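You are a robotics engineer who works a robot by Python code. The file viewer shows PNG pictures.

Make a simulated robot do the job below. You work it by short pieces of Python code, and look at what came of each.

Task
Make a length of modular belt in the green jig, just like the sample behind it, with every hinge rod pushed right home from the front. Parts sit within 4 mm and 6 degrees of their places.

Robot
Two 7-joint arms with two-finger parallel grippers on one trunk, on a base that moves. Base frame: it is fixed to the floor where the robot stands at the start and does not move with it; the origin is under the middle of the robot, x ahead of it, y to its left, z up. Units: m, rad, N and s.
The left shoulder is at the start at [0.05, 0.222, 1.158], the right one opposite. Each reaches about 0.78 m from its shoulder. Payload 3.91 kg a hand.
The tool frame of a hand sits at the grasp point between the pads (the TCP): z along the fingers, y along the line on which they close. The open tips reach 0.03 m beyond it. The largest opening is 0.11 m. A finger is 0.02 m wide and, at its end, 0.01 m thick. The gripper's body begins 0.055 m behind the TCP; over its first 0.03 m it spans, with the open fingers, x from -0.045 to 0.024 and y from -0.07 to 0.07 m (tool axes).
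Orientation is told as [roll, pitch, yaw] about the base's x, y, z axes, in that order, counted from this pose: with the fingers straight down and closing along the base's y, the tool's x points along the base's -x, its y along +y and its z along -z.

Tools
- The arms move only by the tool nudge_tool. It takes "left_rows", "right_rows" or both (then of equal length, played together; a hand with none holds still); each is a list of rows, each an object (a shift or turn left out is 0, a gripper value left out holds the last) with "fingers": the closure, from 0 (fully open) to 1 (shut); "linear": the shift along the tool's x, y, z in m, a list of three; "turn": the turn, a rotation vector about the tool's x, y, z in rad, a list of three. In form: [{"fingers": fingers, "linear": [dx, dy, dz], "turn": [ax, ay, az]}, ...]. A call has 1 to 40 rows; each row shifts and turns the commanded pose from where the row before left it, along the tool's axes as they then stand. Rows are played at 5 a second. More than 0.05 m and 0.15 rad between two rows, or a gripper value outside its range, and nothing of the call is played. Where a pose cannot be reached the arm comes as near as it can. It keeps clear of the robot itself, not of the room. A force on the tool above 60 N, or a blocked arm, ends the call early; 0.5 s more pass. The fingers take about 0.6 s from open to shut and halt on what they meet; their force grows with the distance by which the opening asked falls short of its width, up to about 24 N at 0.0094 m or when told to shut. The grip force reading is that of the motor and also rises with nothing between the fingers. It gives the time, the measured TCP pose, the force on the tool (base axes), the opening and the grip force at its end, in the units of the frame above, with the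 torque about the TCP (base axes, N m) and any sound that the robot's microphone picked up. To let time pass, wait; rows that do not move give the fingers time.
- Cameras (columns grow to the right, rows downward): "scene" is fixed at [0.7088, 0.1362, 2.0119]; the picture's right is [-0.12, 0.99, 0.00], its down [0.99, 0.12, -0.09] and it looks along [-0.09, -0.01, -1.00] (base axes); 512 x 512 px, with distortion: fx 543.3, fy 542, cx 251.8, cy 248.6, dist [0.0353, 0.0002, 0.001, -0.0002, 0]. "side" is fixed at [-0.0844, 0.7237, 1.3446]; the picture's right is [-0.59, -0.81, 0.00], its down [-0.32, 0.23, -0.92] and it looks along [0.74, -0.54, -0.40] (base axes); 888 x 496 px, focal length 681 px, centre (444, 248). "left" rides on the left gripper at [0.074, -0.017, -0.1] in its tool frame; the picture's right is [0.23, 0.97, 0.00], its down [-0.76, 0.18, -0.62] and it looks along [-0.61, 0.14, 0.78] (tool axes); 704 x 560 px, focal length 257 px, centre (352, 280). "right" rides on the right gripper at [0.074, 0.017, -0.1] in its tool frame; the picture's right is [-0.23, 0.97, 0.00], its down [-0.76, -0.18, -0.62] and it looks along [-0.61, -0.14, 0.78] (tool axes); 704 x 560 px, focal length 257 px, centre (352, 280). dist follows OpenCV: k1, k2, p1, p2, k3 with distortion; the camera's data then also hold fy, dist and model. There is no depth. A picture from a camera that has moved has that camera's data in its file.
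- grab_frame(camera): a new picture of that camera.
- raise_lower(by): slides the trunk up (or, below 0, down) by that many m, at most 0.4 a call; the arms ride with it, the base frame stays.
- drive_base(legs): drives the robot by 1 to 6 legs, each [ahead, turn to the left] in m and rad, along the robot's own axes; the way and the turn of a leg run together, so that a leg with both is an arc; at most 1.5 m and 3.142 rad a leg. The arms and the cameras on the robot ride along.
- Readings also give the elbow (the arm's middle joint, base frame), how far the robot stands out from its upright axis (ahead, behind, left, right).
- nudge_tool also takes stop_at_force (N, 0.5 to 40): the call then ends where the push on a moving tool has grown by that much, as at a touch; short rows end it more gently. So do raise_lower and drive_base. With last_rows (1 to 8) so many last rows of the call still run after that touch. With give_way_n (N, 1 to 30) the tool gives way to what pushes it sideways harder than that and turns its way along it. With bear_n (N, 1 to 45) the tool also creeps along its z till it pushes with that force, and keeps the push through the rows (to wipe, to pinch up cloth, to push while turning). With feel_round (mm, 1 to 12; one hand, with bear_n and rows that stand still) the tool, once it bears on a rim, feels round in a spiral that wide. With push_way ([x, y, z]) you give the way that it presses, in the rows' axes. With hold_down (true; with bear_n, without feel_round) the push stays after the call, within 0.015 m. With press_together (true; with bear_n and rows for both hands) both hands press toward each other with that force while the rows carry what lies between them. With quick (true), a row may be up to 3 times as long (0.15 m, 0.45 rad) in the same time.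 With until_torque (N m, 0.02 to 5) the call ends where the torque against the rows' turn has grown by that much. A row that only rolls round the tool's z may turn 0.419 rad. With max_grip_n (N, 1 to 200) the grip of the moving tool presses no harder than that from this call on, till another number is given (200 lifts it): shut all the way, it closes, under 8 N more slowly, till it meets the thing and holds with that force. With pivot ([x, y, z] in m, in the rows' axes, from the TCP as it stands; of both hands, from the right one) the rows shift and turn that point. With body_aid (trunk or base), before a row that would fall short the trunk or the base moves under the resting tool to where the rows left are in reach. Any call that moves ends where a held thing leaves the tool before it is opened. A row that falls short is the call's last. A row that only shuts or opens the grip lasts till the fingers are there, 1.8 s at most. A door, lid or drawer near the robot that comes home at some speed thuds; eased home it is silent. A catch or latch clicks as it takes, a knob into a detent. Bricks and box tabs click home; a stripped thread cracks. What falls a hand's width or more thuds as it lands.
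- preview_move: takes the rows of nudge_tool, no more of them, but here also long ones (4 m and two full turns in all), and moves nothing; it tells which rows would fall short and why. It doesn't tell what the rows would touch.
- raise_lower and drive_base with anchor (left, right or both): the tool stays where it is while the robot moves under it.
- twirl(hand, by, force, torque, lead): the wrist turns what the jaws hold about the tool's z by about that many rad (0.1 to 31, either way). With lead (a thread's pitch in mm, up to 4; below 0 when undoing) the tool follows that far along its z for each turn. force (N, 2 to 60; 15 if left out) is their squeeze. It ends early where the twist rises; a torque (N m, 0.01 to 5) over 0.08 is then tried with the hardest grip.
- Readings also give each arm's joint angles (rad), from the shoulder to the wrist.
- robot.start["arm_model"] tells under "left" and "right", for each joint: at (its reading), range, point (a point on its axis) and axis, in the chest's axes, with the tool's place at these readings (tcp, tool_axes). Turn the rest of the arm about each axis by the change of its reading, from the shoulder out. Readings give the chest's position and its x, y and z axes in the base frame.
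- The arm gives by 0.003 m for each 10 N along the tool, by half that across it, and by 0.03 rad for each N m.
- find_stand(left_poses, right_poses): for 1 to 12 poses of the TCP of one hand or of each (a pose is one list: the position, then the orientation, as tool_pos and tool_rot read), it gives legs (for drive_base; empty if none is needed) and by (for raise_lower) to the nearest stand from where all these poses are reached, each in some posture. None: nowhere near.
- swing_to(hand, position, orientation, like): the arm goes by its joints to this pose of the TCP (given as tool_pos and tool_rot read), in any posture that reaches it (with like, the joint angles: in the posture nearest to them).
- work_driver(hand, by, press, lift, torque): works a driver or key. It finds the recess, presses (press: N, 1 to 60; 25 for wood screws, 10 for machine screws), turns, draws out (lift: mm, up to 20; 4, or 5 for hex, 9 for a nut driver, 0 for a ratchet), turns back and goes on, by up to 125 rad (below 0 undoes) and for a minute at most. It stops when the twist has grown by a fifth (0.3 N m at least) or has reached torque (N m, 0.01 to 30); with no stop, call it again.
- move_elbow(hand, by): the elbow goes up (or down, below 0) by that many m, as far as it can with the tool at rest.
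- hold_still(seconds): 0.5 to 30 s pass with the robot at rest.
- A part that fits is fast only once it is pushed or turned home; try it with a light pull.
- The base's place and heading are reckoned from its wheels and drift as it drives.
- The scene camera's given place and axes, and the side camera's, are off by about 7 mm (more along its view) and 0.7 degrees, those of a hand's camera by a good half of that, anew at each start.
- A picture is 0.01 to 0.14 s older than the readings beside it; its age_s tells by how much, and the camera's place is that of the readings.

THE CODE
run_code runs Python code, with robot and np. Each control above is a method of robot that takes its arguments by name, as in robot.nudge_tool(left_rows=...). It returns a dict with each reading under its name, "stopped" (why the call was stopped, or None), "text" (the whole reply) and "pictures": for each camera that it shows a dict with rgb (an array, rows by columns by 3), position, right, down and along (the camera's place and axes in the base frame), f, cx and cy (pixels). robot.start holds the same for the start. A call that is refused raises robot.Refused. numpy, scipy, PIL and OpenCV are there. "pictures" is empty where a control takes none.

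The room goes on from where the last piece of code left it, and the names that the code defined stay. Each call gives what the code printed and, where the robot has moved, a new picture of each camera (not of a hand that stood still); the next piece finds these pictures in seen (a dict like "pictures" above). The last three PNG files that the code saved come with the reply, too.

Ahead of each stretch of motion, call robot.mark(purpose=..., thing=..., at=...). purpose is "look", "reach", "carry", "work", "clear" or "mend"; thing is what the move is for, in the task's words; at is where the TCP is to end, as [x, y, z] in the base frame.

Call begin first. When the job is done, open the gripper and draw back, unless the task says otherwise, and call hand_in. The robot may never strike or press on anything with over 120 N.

Request:
begin()

```text
The code runs in /workdir/runs/start0.
time_s: 0.0
left_tool_pos: [0.3034, 0.1568, 1.1451]
left_tool_rot: [0.0, 0.001, -0.001]
left_wrist_force: [-0.5, -0.2, -0.3]
left_ft_torque: [0.01, -0.01, 0.0]
left_opening: 0.1099
left_grasp_force: 0.1
left_joint angles: [2.145, 0.833, -1.531, 2.14, 2.154, -1.742, 1.367]
left_elbow: [0.2311, 0.4286, 1.2748]
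right_tool_pos: [0.3363, -0.0519, 1.1394]
right_tool_rot: [0.0, 0.001, -0.002]
right_wrist_force: [0.0, 0.0, 0.7]
right_ft_torque: [0.01, 0.0, 0.0]
right_opening: 0.1099
right_grasp_force: 0.1
right_joint angles: [1.731, 0.375, -1.148, 1.888, -1.257, 1.97, -1.532]
right_elbow: [0.3275, -0.314, 1.2114]
trunk travel left (down, up): [-0.4, 0.082]
robot x, y, heading: [-0.0012, 0.0051, 0.002]
stands out: [0.396, 0.293, 0.488, 0.378]
chest position: [0.0009, 0.0004, 1.1575]
chest axes: [[1.0, 0.0, 0.0], [0.0, 1.0, 0.0], [0.0, 0.0, 1.0]]
at 0 s; pictures: scene, right, left, side
```

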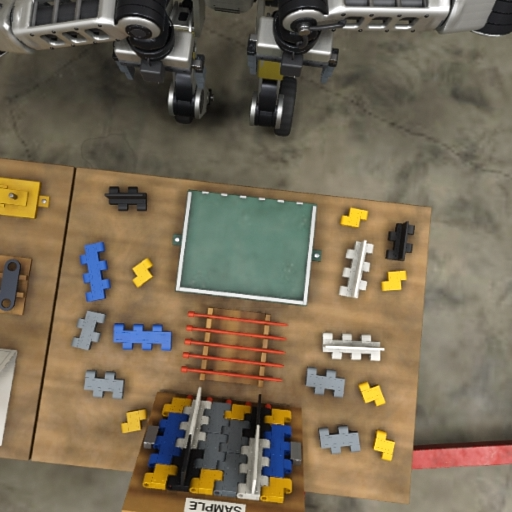

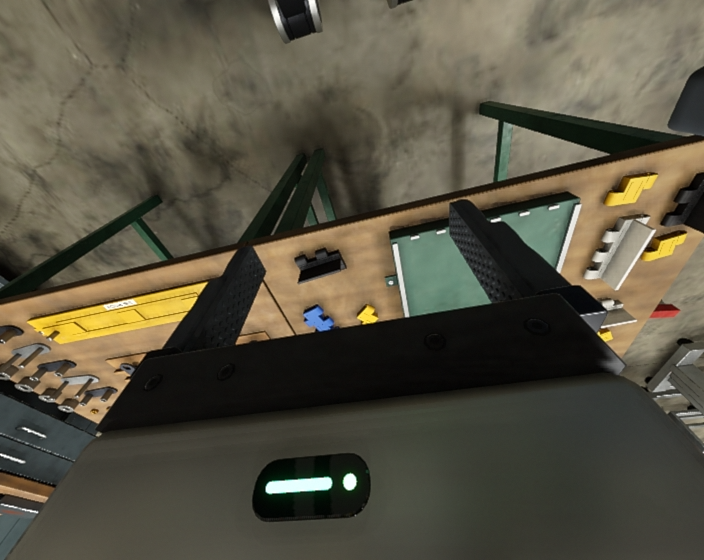

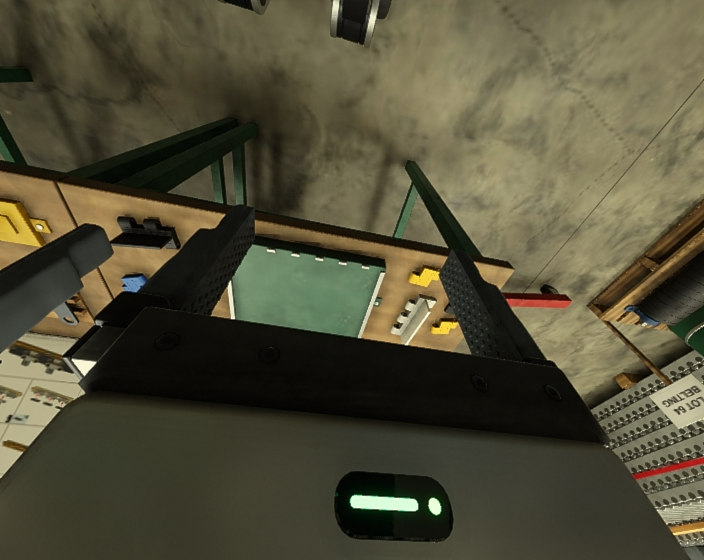

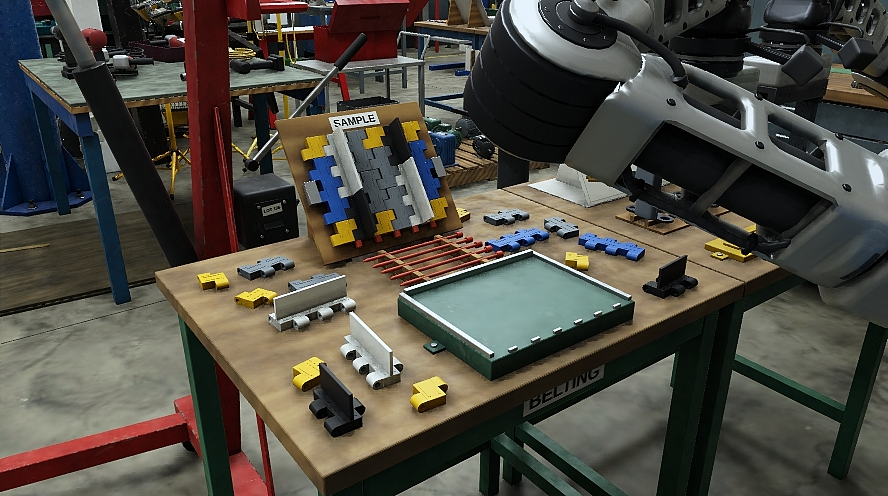

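```python
from PIL import Image
import cv2, os, json
print(os.getcwd())
print(robot.start.keys())
P=robot.start['pictures']
for k,v in P.items():
    print(k,{a:(b if a!='rgb' else b.shape) for a,b in v.items()})
print(robot.start['arm_model'])
def crop(pic,box,s,name):
    a=pic['rgb'] if isinstance(pic,dict) else pic
    im=Image.fromarray(a).crop(box); im=im.resize((int(im.width*s),int(im.height*s)),Image.BICUBIC); im.save(name); return im
crop(P['scene'],(120,380,330,512),6,'a.png')
crop(P['side'],(260,90,480,280),5,'b.png')
crop(P['scene'],(60,160,440,470),3.4,'c.png')
```

```text
/workdir/runs/start0
dict_keys(['stopped', 'text', 'time_s', 'left_tool_pos', 'left_tool_rot', 'left_wrist_force', 'left_ft_torque', 'left_opening', 'left_grasp_force', 'left_joint angles', 'left_elbow', 'right_tool_pos', 'right_tool_rot', 'right_wrist_force', 'right_ft_torque', 'right_opening', 'right_grasp_force', 'right_joint angles', 'right_elbow', 'trunk travel left (down, up)', 'robot x, y, heading', 'stands out', 'chest position', 'chest axes', 'pictures', 'arm_model'])
scene {'position': array([0.7088, 0.1362, 2.0119]), 'right': array([-0.1228,  0.9924,  0.    ]), 'down': array([ 0.9881,  0.1223, -0.0935]), 'along': array([-0.0928, -0.0115, -0.9956]), 'f': 543.3, 'cx': 251.8, 'cy': 248.6, 'fy': 542.0, 'dist': array([ 0.0353,  0.0002,  0.001 , -0.0002,  0.    ]), 'model': 'radial', 'age_s': 0.087, 'rgb': (512, 512, 3)}
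right {'position': array([ 0.2643, -0.0339,  1.2386]), 'right': array([ 0.2288,  0.9734, -0.0014]), 'down': array([ 0.7609, -0.178 ,  0.624 ]), 'along': array([ 0.6072, -0.1439, -0.7815]), 'f': 256.9, 'cx': 352.0, 'cy': 280.0, 'age_s': 0.096, 'rgb': (560, 704, 3)}
left {'position': array([0.2298, 0.1399, 1.2455]), 'right': array([-0.2276,  0.9738,  0.    ]), 'down': array([0.7614, 0.178 , 0.6234]), 'along': array([ 0.6071,  0.1419, -0.782 ]), 'f': 256.9, 'cx': 352.0, 'cy': 280.0, 'age_s': 0.095, 'rgb': (560, 704, 3)}
side {'position': array([-0.0844,  0.7237,  1.3446]), 'right': array([-0.586 , -0.8103,  0.    ]), 'down': array([-0.3204,  0.2317, -0.9185]), 'along': array([ 0.7442, -0.5383, -0.3954]), 'f': 681.4, 'cx': 444.0, 'cy': 248.0, 'age_s': 0.092, 'rgb': (496, 888, 3)}
{'left': {'at': [2.14536, 0.83252, -1.531, 2.13977, 2.15461, -1.74149, 1.36677], 'range': [[-1.15192, 2.96706], [-0.40143, 2.56563], [-2.56563, 2.56563], [0.03491, 2.51327], [-2.86234, 2.86234], [-2.00713, 2.00713], [-3.00197, 3.00197]], 'point': [[0.05, 0.1578, 0.0], [0.05, 0.2222, 0.0], [0.1004, 0.2883, 0.0327], [0.2301, 0.4289, 0.1176], [0.2645, 0.3452, 0.144], [0.3037, 0.1562, 0.1772], [0.3036, 0.1562, 0.1222]], 'axis': [[0.0, -1.0, 0.0], [-0.5435, 0.0, 0.8394], [-0.5649, -0.7396, -0.3658], [0.5678, -0.0268, -0.8227], [-0.2001, 0.965, -0.1695], [-0.9792, -0.2029, 0.0008], [0.0009, -0.0002, 1.0]], 'slides': [False, False, False, False, False, False, False], 'tcp': [0.3035, 0.1562, -0.0128], 'tool_axes': [[-1.0, -0.0004, 0.0009], [-0.0004, 1.0, 0.0002], [-0.0009, 0.0002, -1.0]]}, 'right': {'at': [1.73084, 0.37559, -1.14808, 1.88827, -1.25734, 1.97048, -1.53205], 'range': [[-1.15192, 2.96706], [-0.40143, 2.56563], [-2.56563, 2.56563], [0.03491, 2.51327], [-2.86234, 2.86234], [-2.00713, 2.00713], [-3.00197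, 3.00197]], 'point': [[0.05, -0.1578, 0.0], [0.05, -0.2222, 0.0], [0.132, -0.255, 0.0132], [0.3286, -0.3144, 0.0533], [0.3445, -0.2313, 0.0948], [0.3376, -0.051, 0.1711], [0.3376, -0.051, 0.1161]], 'axis': [[0.0, -1.0, 0.0], [0.1594, 0.0, -0.9872], [0.9184, -0.3668, 0.1483], [-0.2939, -0.3817, 0.8763], [-0.0351, 0.9205, 0.3892], [-0.9993, -0.0382, 0.0001], [-0.0002, 0.0001, -1.0]], 'slides': [False, False, False, False, False, False, False], 'tcp': [0.3376, -0.051, -0.0189], 'tool_axes': [[-1.0, 0.0005, 0.0002], [0.0005, 1.0, 0.0001], [-0.0002, 0.0001, -1.0]]}}
at 0 s; pictures: a.png, b.png, c.png
```

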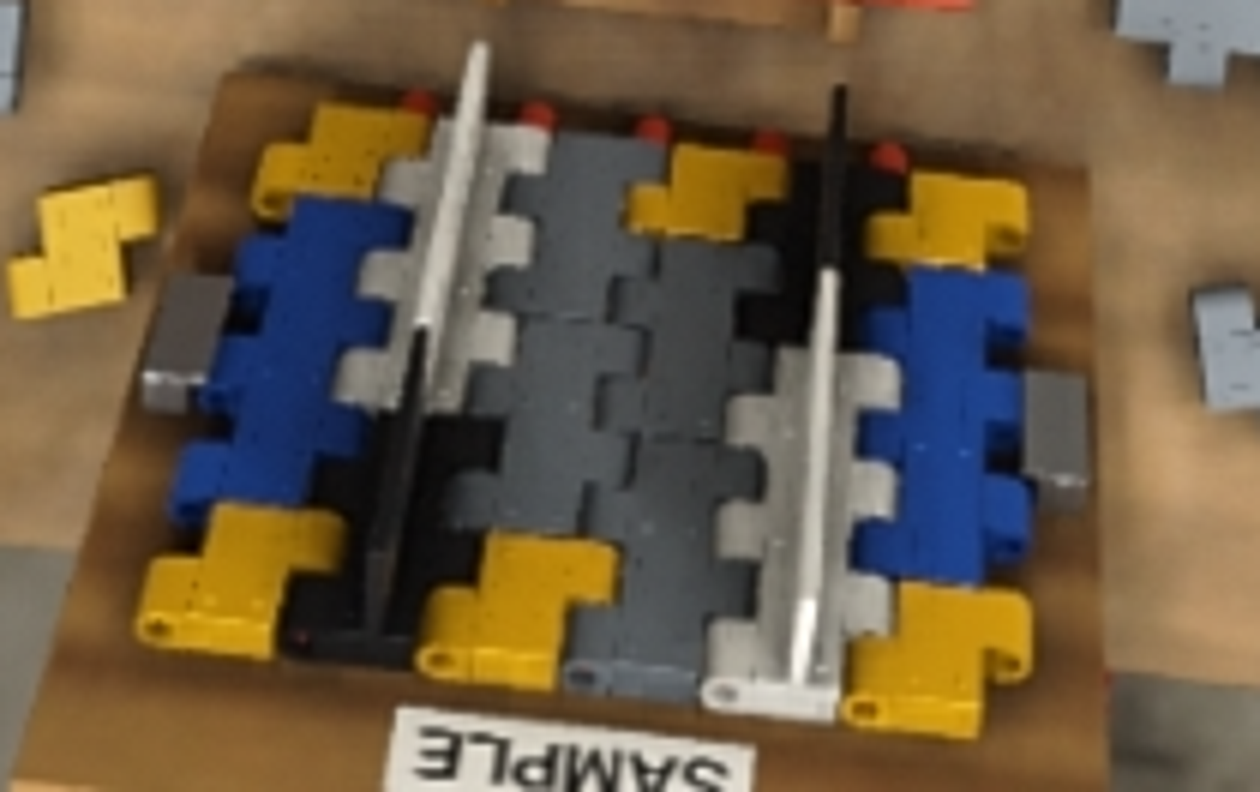

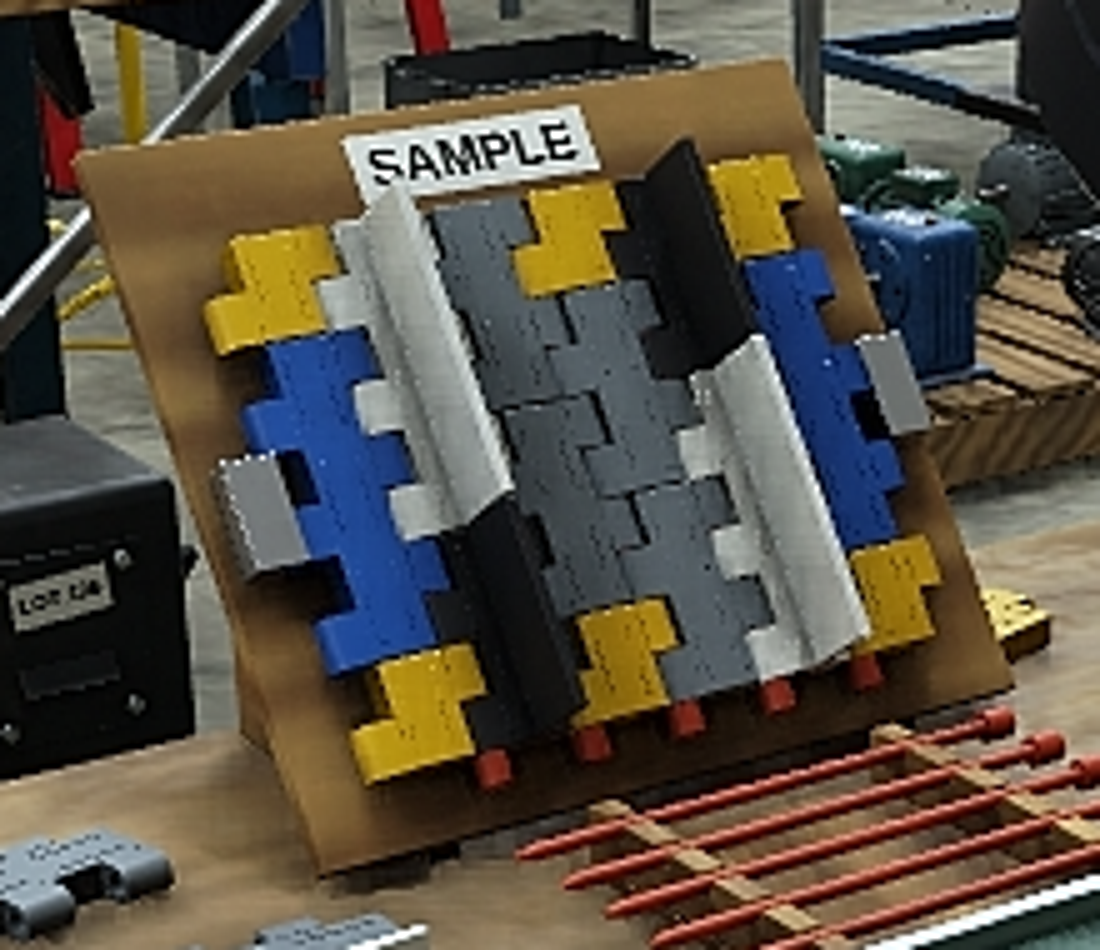

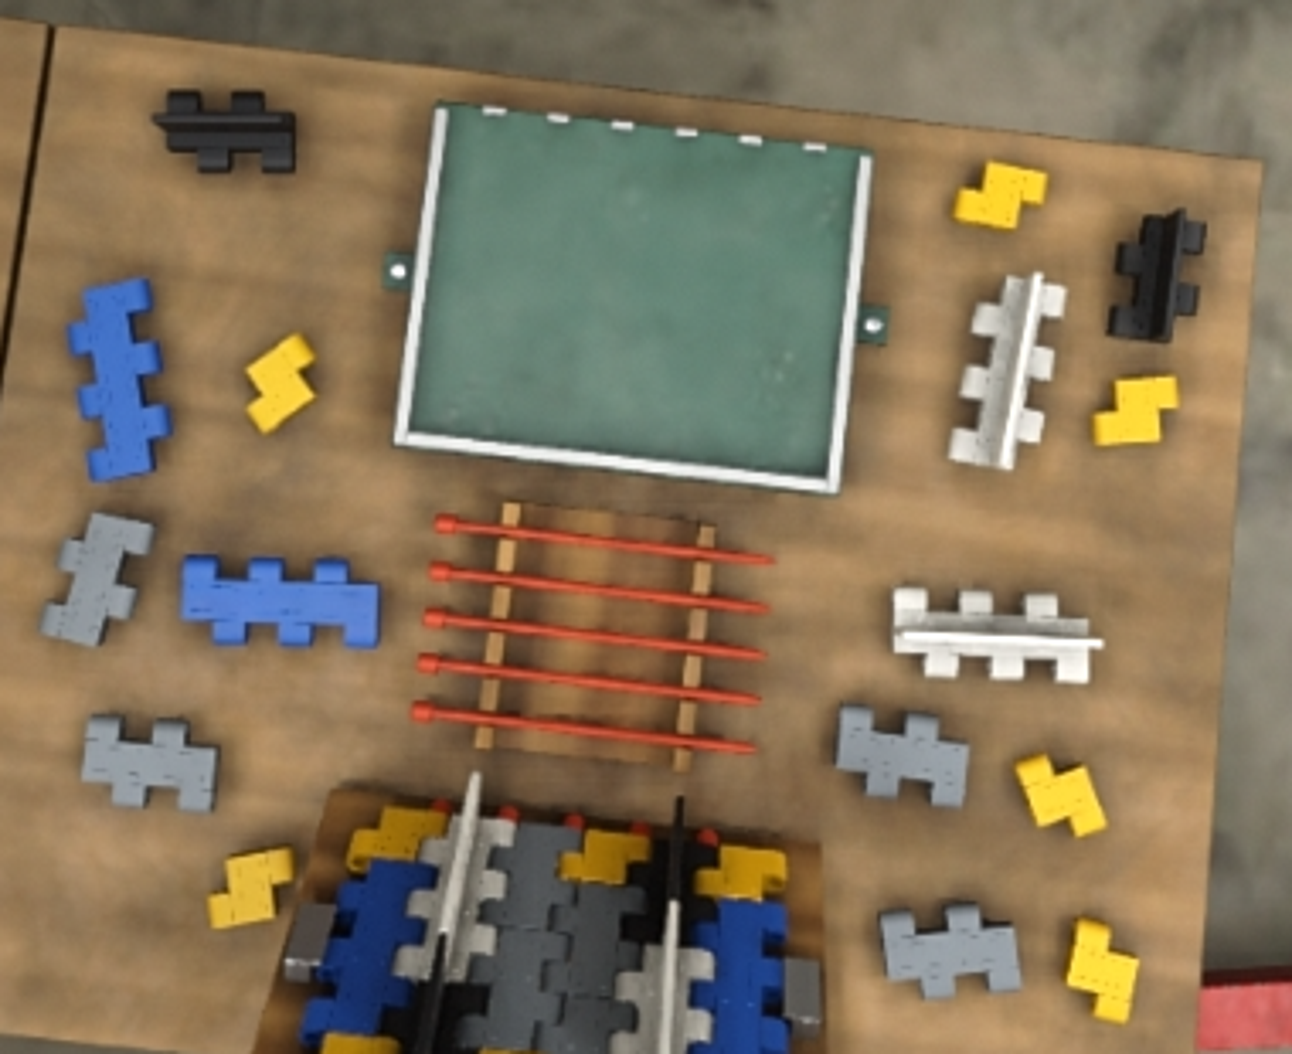

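```python
def avg(cam,n=8):
    fr=[]
    for i in range(n):
        r=robot.grab_frame(camera=cam); p=r['pictures'][cam]; fr.append(p['rgb'].astype(np.float32))
    p=dict(p); p['rgb']=np.clip(np.mean(fr,0),0,255).round().astype(np.uint8); p['time']=r.get('time_s')
    return p
S0={c:avg(c) for c in ['scene','side','left','right']}
print([S0[c]['time'] for c in S0])
crop(S0['side'],(380,230,660,400),5,'a.png')
crop(S0['side'],(180,240,470,450),5,'b.png')
crop(S0['right'],(280,160,704,350),3.5,'c.png')
```

```text
[None, None, None, None]
at 0 s; pictures: a.png, b.png, c.png
```

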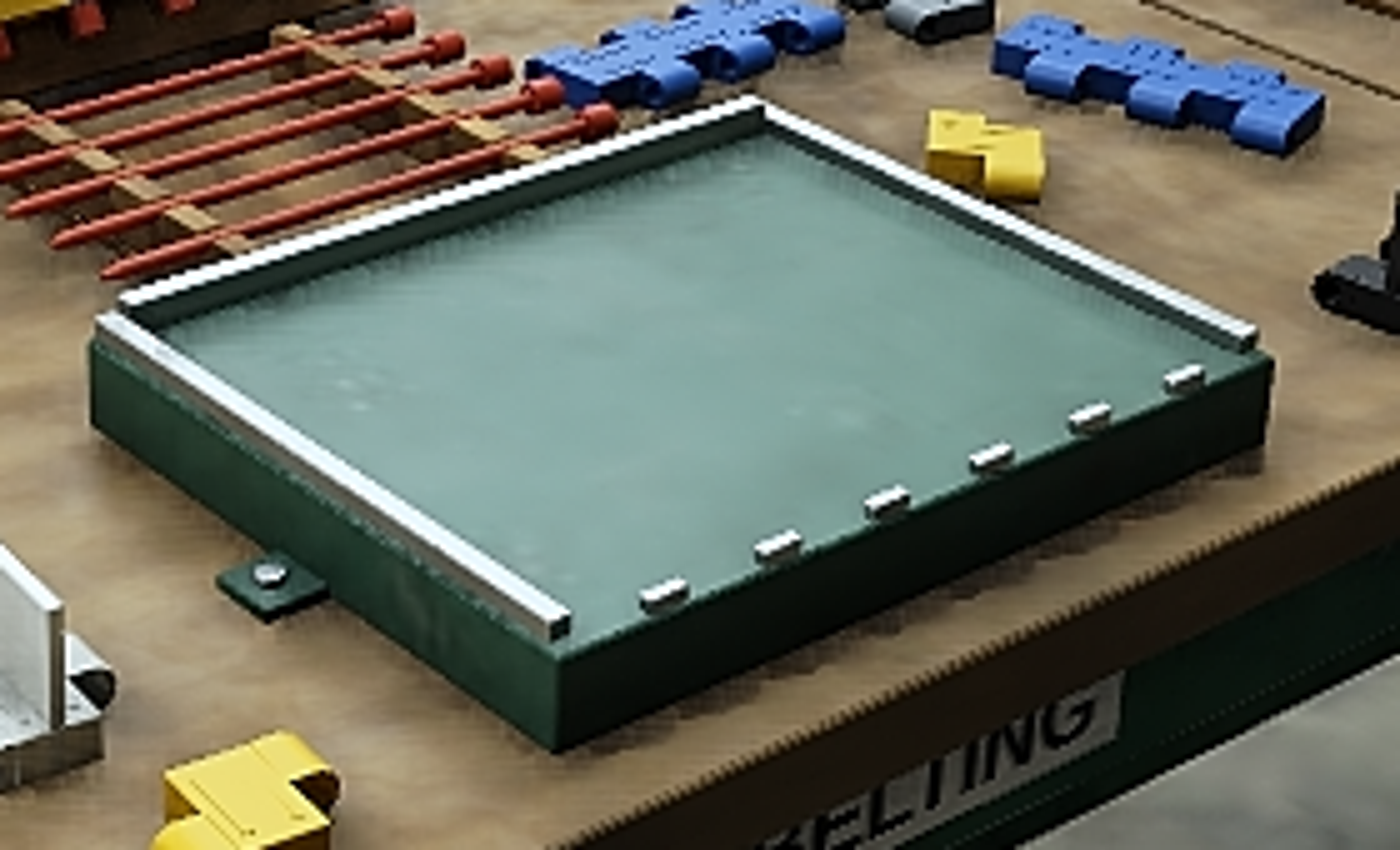

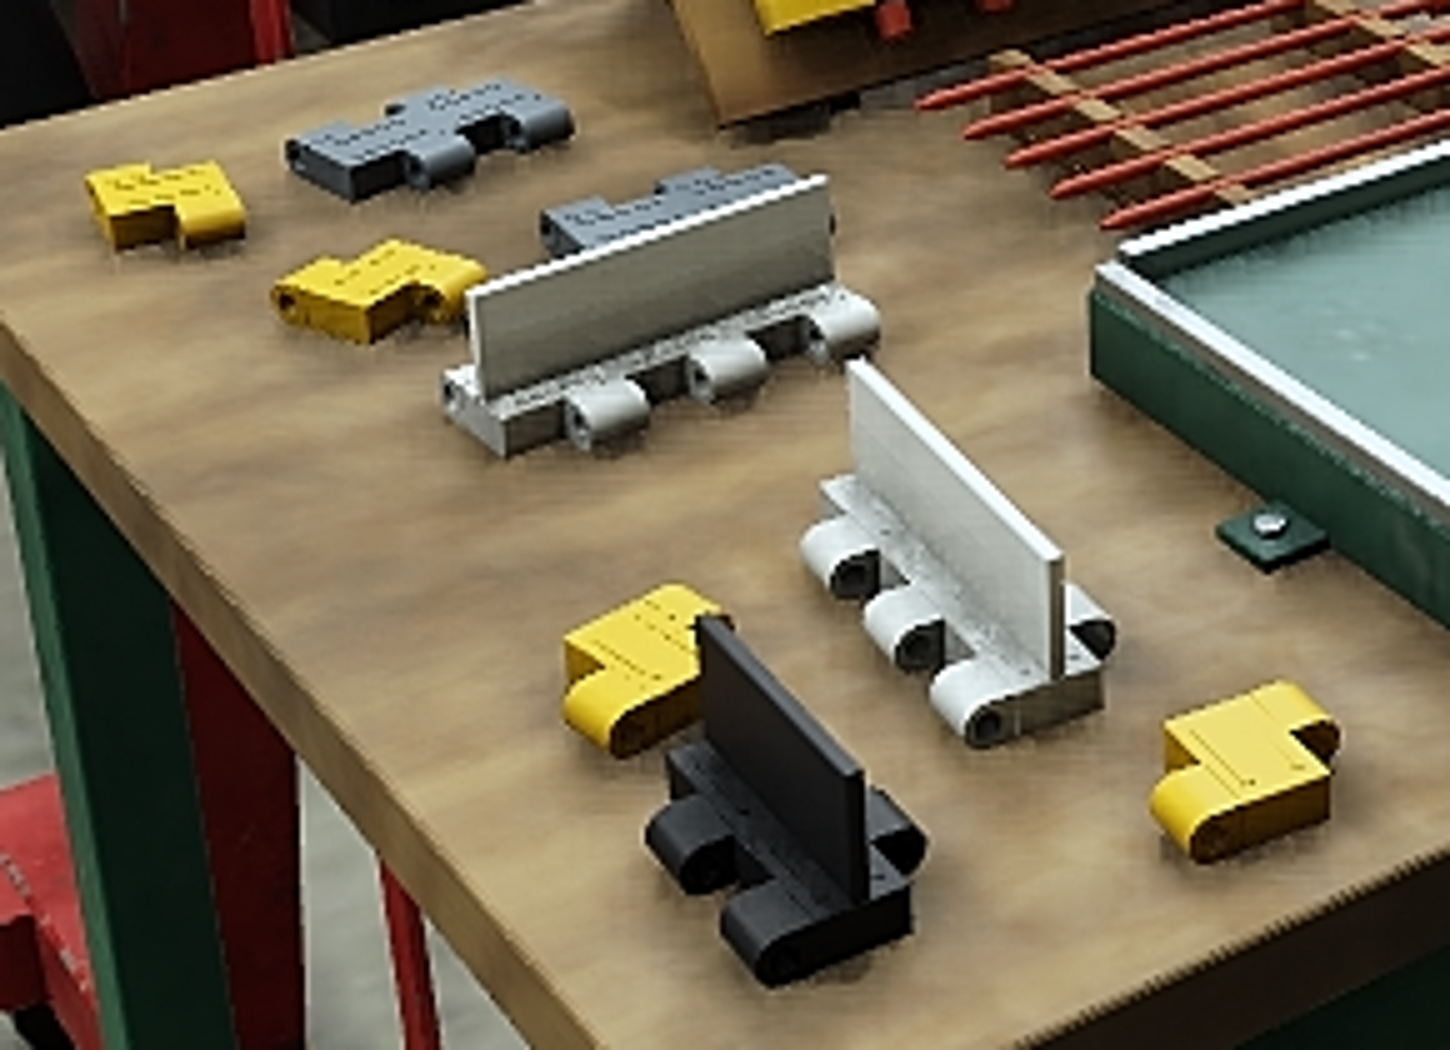

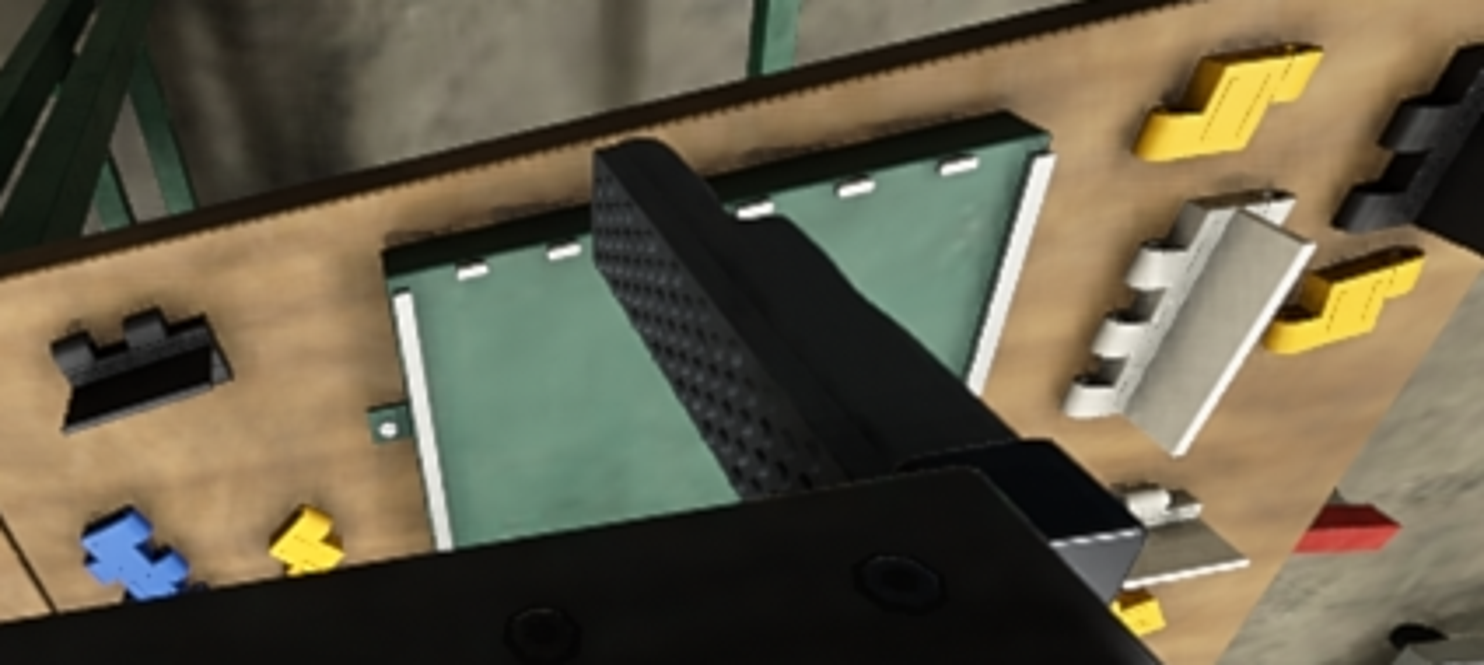

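```python
from scipy.spatial.transform import Rotation as Rot
from scipy.optimize import least_squares
def camR(p):
    R=np.array([p['right'],p['down'],p['along']],float).T
    U,_,Vt=np.linalg.svd(R); return U@Vt
def proj(p,X):
    X=np.atleast_2d(np.asarray(X,float)); q=(X-p['position'])@camR(p)
    x=q[:,0]/q[:,2]; y=q[:,1]/q[:,2]
    if 'dist' in p:
        k1,k2,p1,p2,k3=p['dist']; r2=x*x+y*y; d=1+k1*r2+k2*r2**2+k3*r2**3
        x,y=x*d+2*p1*x*y+p2*(r2+2*x*x), y*d+p1*(r2+2*y*y)+2*p2*x*y
    return np.stack([p['f']*x+p['cx'],p.get('fy',p['f'])*y+p['cy']],1)
def ray(p,uv):
    uv=np.atleast_2d(np.asarray(uv,float))
    K=np.array([[p['f'],0,p['cx']],[0,p.get('fy',p['f']),p['cy']],[0,0,1]])
    n=cv2.undistortPoints(uv.reshape(-1,1,2),K,np.array(p.get('dist',np.zeros(5)),float)).reshape(-1,2)
    d=np.c_[n,np.ones(len(n))]@camR(p).T
    return d/np.linalg.norm(d,axis=1)[:,None]
def onz(p,uv,z):
    d=ray(p,uv); t=(z-p['position'][2])/d[:,2]; return p['position']+d*t[:,None]
def tri(obs):
    A=np.zeros((3,3)); b=np.zeros(3)
    for p,uv in obs:
        d=ray(p,uv)[0]; M=np.eye(3)-np.outer(d,d); A+=M; b+=M@p['position']
    X=np.linalg.solve(A,b)
    return X,[np.round(proj(p,X)[0]-uv,1) for p,uv in obs]
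np.set_printoptions(precision=4,suppress=True,linewidth=160)
def zoom(pic,box,s,name=None,grid=10,pts=None):
    a=pic['rgb'] if isinstance(pic,dict) else pic
    x0,y0,x1,y1=box
    im=np.array(Image.fromarray(a).crop(box).resize((int((x1-x0)*s),int((y1-y0)*s)),Image.BICUBIC))
    im=np.ascontiguousarray(im)
    if grid:
        for x in range((x0//grid+1)*grid,x1,grid):
            X=int((x-x0+.5)*s); cv2.line(im,(X,0),(X,8),(255,0,255),1); cv2.putText(im,str(x),(X-12,20),0,0.4,(255,0,255),1)
        for y in range((y0//grid+1)*grid,y1,grid):
            Y=int((y-y0+.5)*s); cv2.line(im,(0,Y),(8,Y),(255,0,255),1); cv2.putText(im,str(y),(10,Y+4),0,0.4,(255,0,255),1)
    if pts is not None:
        for u,v in pts: cv2.drawMarker(im,(int((u-x0+.5)*s),int((v-y0+.5)*s)),(255,0,255),0,9,1)
    if name: Image.fromarray(im).save(name)
    return im
def cc(u,v,x0,y0,s): return np.array([x0+u/s-.5,y0+v/s-.5])
sc=lambda u,v: cc(u,v,60,160,3.4); sd=lambda u,v: cc(u,v,380,230,5); rr=lambda u,v: cc(u,v,280,160,3.5)
for nm,o in dict(boltL=[(S0['scene'],sc(873,325)),(S0['side'],sd(268,573))],
   boltR=[(S0['scene'],sc(398,271)),(S0['right'],rr(387,429))],
   stop1=[(S0['scene'],sc(815,147)),(S0['side'],sd(665,591)),(S0['right'],rr(958,167))],
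   stop6=[(S0['scene'],sc(494,110)),(S0['side'],sd(1185,374)),(S0['right'],rr(471,271))],
   tip1=[(S0['scene'],sc(776,561)),(S0['side'],sd(100,275))],
   head1=[(S0['scene'],sc(446,523)),(S0['side'],sd(597,120))],
   backR=[(S0['scene'],sc(402,438)),(S0['side'],sd(750,102))],
   ).items(): print(nm,tri(o))
zoom(S0['scene'],(165,180,335,320),8,'a.png')
zoom(S0['left'],(200,220,480,360),5,'b.png')
```

```text
boltL (array([0.5939, 0.2582, 0.8443]), [array([-1.8, -1.6]), array([-3.6, -0.1])])
boltR (array([ 0.5986, -0.0382,  0.8387]), [array([ 1.8, -0. ]), array([-1.8,  0.7])])
stop1 (array([0.4839, 0.2116, 0.8763]), [array([ 1. , -4.4]), array([-5.4,  0.1]), array([-5.9,  3.6])])
stop6 (array([0.4867, 0.0097, 0.8745]), [array([ 0.8, -3.6]), array([-5.5,  0.8]), array([-3.7,  2.2])])
tip1 (array([0.7489, 0.2138, 0.8622]), [array([-1.6, -1.4]), array([-2.7, -0.2])])
head1 (array([0.7497, 0.0082, 0.8625]), [array([-1.8, -1.9]), array([-3.1,  0.1])])
backR (array([ 0.7022, -0.0222,  0.8782]), [array([-1.1, -1.3]), array([-2.1,  0.1])])
at 0 s; pictures: a.png, b.png
```

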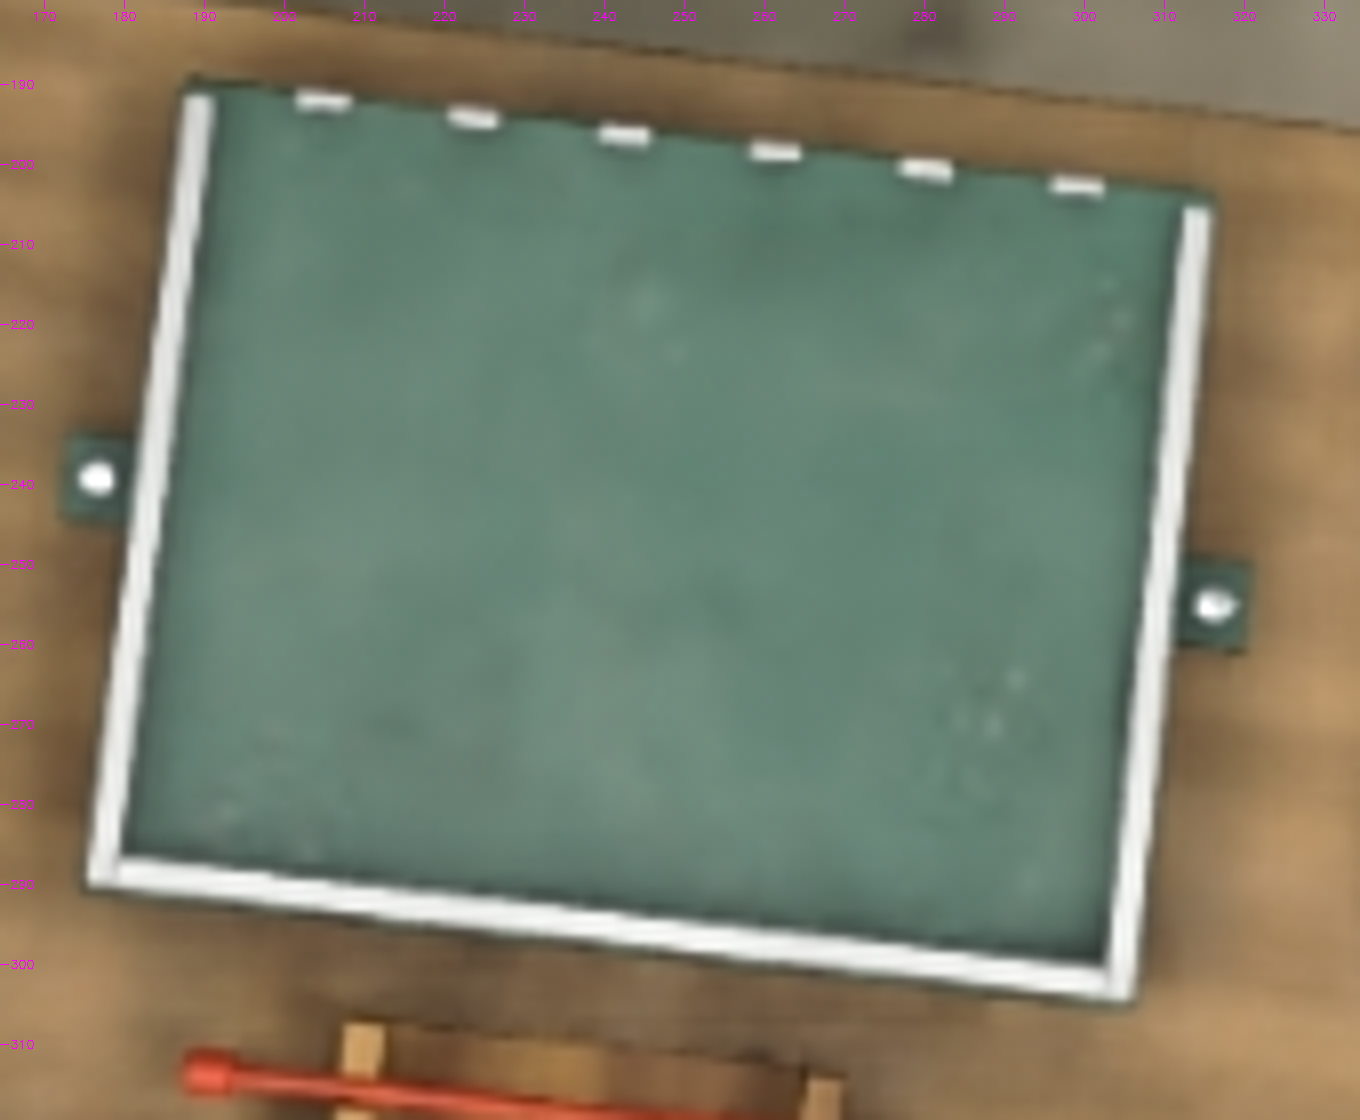

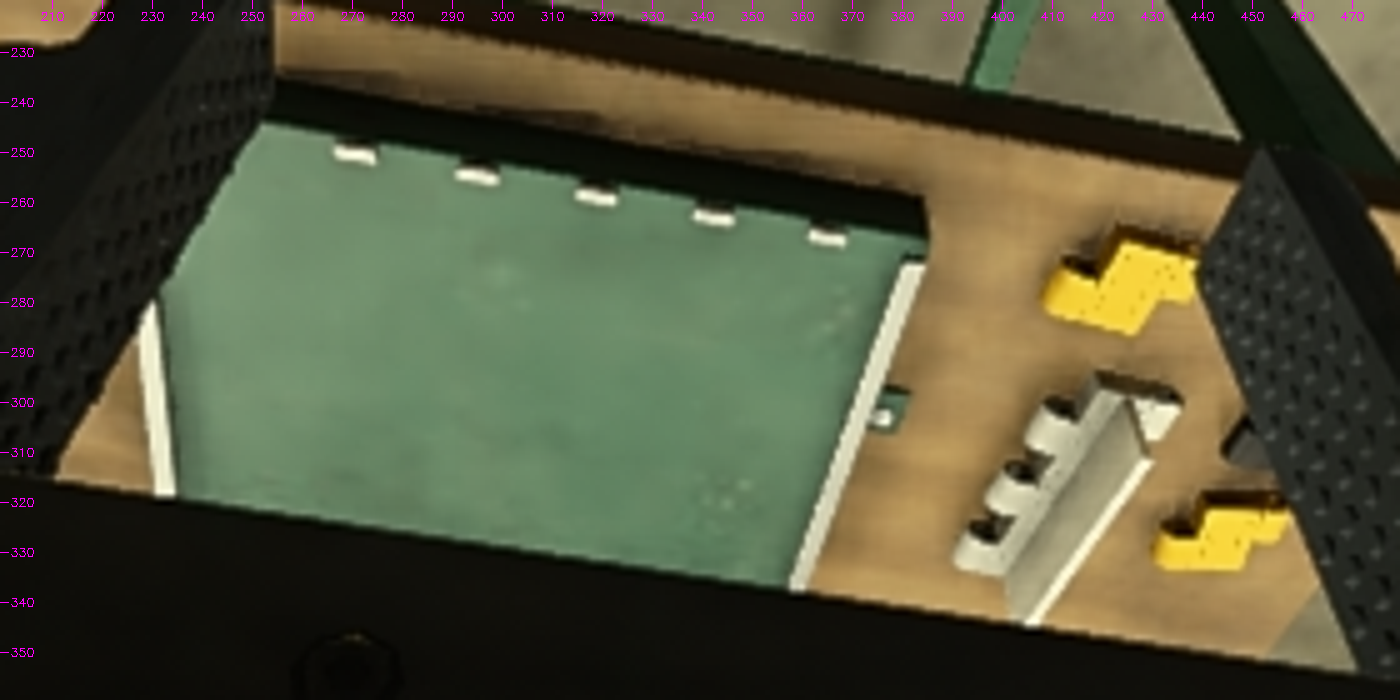

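```python
ZT=0.835
px=dict(yA=(354,217),yB=(394,281),yC=(372,393),yD=(384,445),yE=(142,272),yF=(133,421),kL=(401,241),kR=(127,199),wA=(356,269),wB=(352,347),bA=(95,271),bB=(142,337),gA=(325,382),gB=(339,440),gC=(88,330),gD=(104,384))
for k,v in px.items(): print(k,onz(S0['scene'],v,ZT+0.014)[0])
print('table',onz(S0['scene'],[(431,207),(409,502),(76,168),(32,460)],ZT))
print('rods',onz(S0['scene'],[sc(446,523),sc(776,561),sc(423,711),sc(756,749)],0.8625))
print('wheel',tri([(S0['scene'],(273,105)),(S0['left'],(354,18))]),tri([(S0['scene'],(188,102)),(S0['right'],(294,15))]))
zoom(S0['scene'],(0,0,512,170),2.7,'a.png',grid=50)
zoom(S0['left'],(0,0,704,330),2,'b.png',grid=50)
zoom(S0['right'],(0,0,704,330),2,'c.png',grid=50)
```

```text
yA [0.5051 0.3333 0.849 ]
yB [0.6321 0.4323 0.849 ]
yC [0.8707 0.4091 0.849 ]
yD [0.9718 0.4438 0.849 ]
yE [ 0.6792 -0.104   0.849 ]
yF [ 0.9881 -0.0777  0.849 ]
kL [0.5447 0.4387 0.849 ]
kR [ 0.5263 -0.1585  0.849 ]
wA [0.6166 0.3494 0.849 ]
wB [0.7817 0.3581 0.849 ]
bA [ 0.6892 -0.2035  0.849 ]
bB [ 0.8153 -0.0842  0.849 ]
gA [0.8607 0.3095 0.849 ]
gB [0.9738 0.3508 0.849 ]
gC [ 0.8144 -0.1991  0.849 ]
gD [ 0.9209 -0.1487  0.849 ]
table [[ 0.4602  0.4997  0.835 ]
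 [ 1.0811  0.509   0.835 ]
 [ 0.4695 -0.2826  0.835 ]
 [ 1.0931 -0.2758  0.835 ]]
rods [[0.7531 0.0124 0.8625]
 [0.7513 0.2173 0.8625]
 [0.8679 0.0139 0.8625]
 [0.8656 0.2184 0.8625]]
wheel (array([0.1353, 0.1251, 0.4611]), [array([-1. , -0.2]), array([1.3, 0.6])]) (array([ 0.1223, -0.1411,  0.3607]), [array([-1.2,  0. ]), array([ 1.4, -0.9])])
at 0 s; pictures: a.png, b.png, c.png
```

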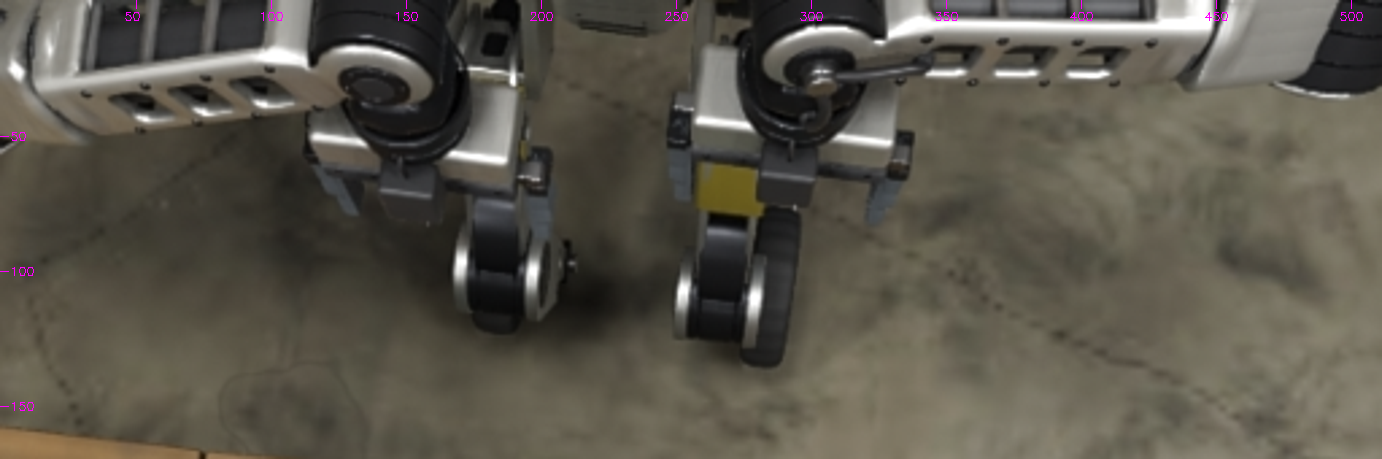

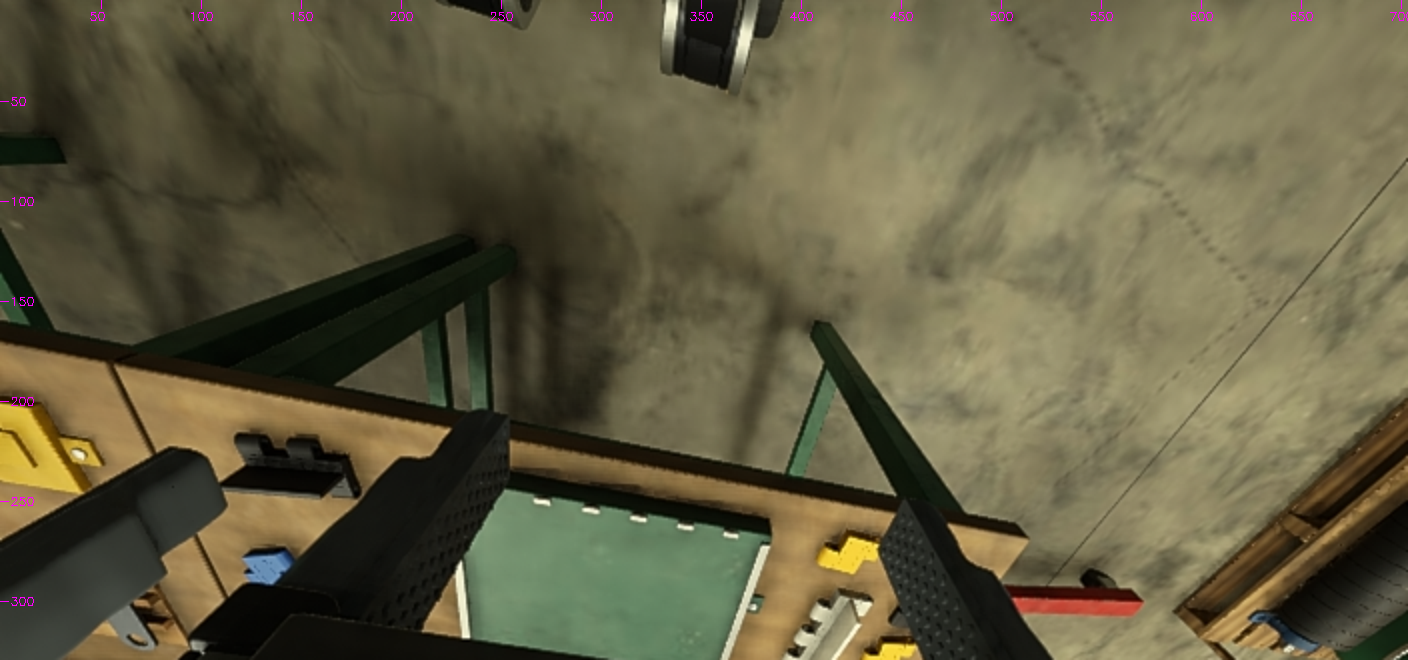

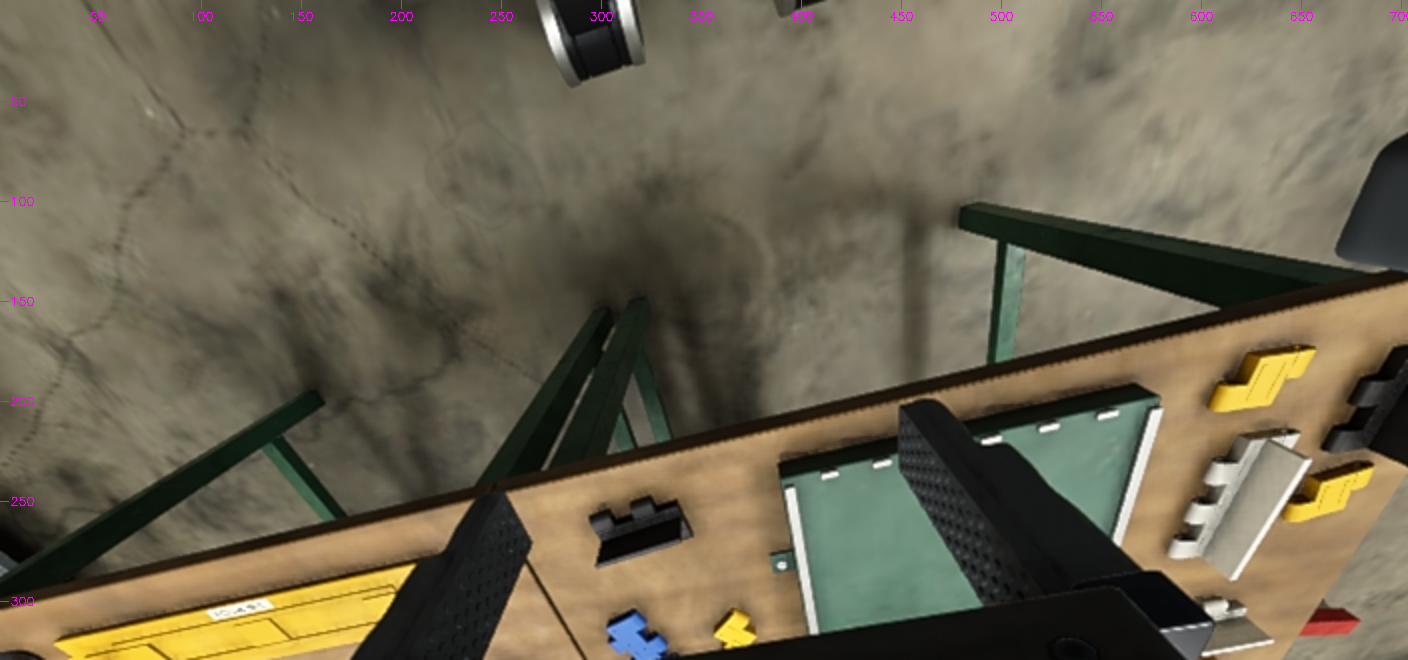

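```python
R0=np.array([[-1,0,0],[0,1,0],[0,0,-1.]])
def Rof(rpy): return Rot.from_euler('xyz',rpy).as_matrix()@R0
def rpyof(R): return Rot.from_matrix(R@R0.T).as_euler('xyz')
def step(p0,Ra,p1,Rb):
    return dict(linear=(Ra.T@(np.asarray(p1)-p0)).tolist(),turn=Rot.from_matrix(Ra.T@Rb).as_rotvec().tolist())
st=robot.start
def pv(hand,pos,rpy,s=None):
    s=s or st
    p0=np.array(s[hand+'_tool_pos']); Ra=Rof(s[hand+'_tool_rot'])
    r=robot.preview_move(**{hand+'_rows':[step(p0,Ra,pos,Rof(rpy))]})
    return r
r=pv('left',[0.2,0.2,0.9],[0,0,0]); print(r)
for pos,yaw in [([0.15,0.2,0.9],0),([0.15,0.1,0.9],0),([0.2,0.05,0.9],0),([0.2,0.05,0.9],-1.57),([0.2,0.05,0.9],1.57),([0.1,0.05,0.9],-1.57),([0.6,0.22,0.87],0),([0.65,0.22,0.87],0),([0.7,0.22,0.87],0)]:
    print(pos,yaw,pv('left',pos,[0,0,yaw])['text'])
print(robot.find_stand(left_poses=[[0.972,0.444,0.87,0,0,0],[0.51,0.2,0.9,0,0,0]],right_poses=[[0.988,-0.078,0.87,0,0,0],[0.51,0.0,0.9,0,0,0]]))
```

```text
{'stopped': None, 'text': 'left hand would fall short: row 1 (row 1: joint 4 at its end (1 is at the shoulder); short by 0.141 m and 0.0 rad; the last pose is in reach with the trunk moved by -0.25 m; with body_aid the robot looks for a place from which the rows are in reach)', 'left hand would fall short': 'row 1 (row 1: joint 4 at its end (1 is at the shoulder); short by 0.141 m and 0.0 rad; the last pose is in reach with the trunk moved by -0.25 m; with body_aid the robot looks for a place from which the rows are in reach)', 'pictures': {}}
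[0.15, 0.2, 0.9] 0 left hand would fall short: row 1 (row 1: joint 4 at its end (1 is at the shoulder); short by 0.181 m and 0.0 rad; the last pose is in reach with the trunk moved by -0.3 m; with body_aid the robot looks for a place from which the rows are in reach)
[0.15, 0.1, 0.9] 0 left hand would fall short: row 1 (row 1: joint 4 at its end (1 is at the shoulder); short by 0.163 m and 0.0 rad; no clear posture reaches the last pose from here; it does with the base -0.1 m ahead and 0.0 to the left; it does with the tool turned by [0.192, 0.192, 0.0] rad about the base axes; with body_aid the robot looks for a place from which the rows are in reach)
[0.2, 0.05, 0.9] 0 every row is in reach
[0.2, 0.05, 0.9] -1.57 every row is in reach
[0.2, 0.05, 0.9] 1.57 left hand would fall short: row 1 (row 1: the arm would meet the robot's body; short by 0.041 m and 0.227 rad; another posture of the arm reaches the last pose; with body_aid the robot looks for a place from which the rows are in reach)
[0.1, 0.05, 0.9] -1.57 left hand would fall short: row 1 (row 1: joint 4 at its end (1 is at the shoulder); short by 0.205 m and 0.942 rad; no clear posture reaches the last pose from here; it does with the base -0.1 m ahead and 0.0 to the left; with body_aid the robot looks for a place from which the rows are in reach)
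[0.6, 0.22, 0.87] 0 every row is in reach
[0.65, 0.22, 0.87] 0 left hand would fall short: row 1 (row 1: the arm is stretched; short by 0.026 m and 0.0 rad; no clear posture reaches the last pose from here; it does with the base 0.1 m ahead and 0.0 to the left; it does with the tool turned by [0.0, -0.524, 0.0] rad about the base axes; with body_aid the robot looks for a place from which the rows are in reach)
[0.7, 0.22, 0.87] 0 left hand would fall short: row 1 (row 1: the arm is stretched; short by 0.082 m and 0.0 rad; no clear posture reaches the last pose from here; it does with the base 0.2 m ahead and 0.0 to the left; with body_aid the robot looks for a place from which the rows are in reach)
{'stopped': None, 'text': 'legs: None\nby: None', 'legs': None, 'by': None, 'pictures': {}}
at 0 s; pictures: scene, side
```

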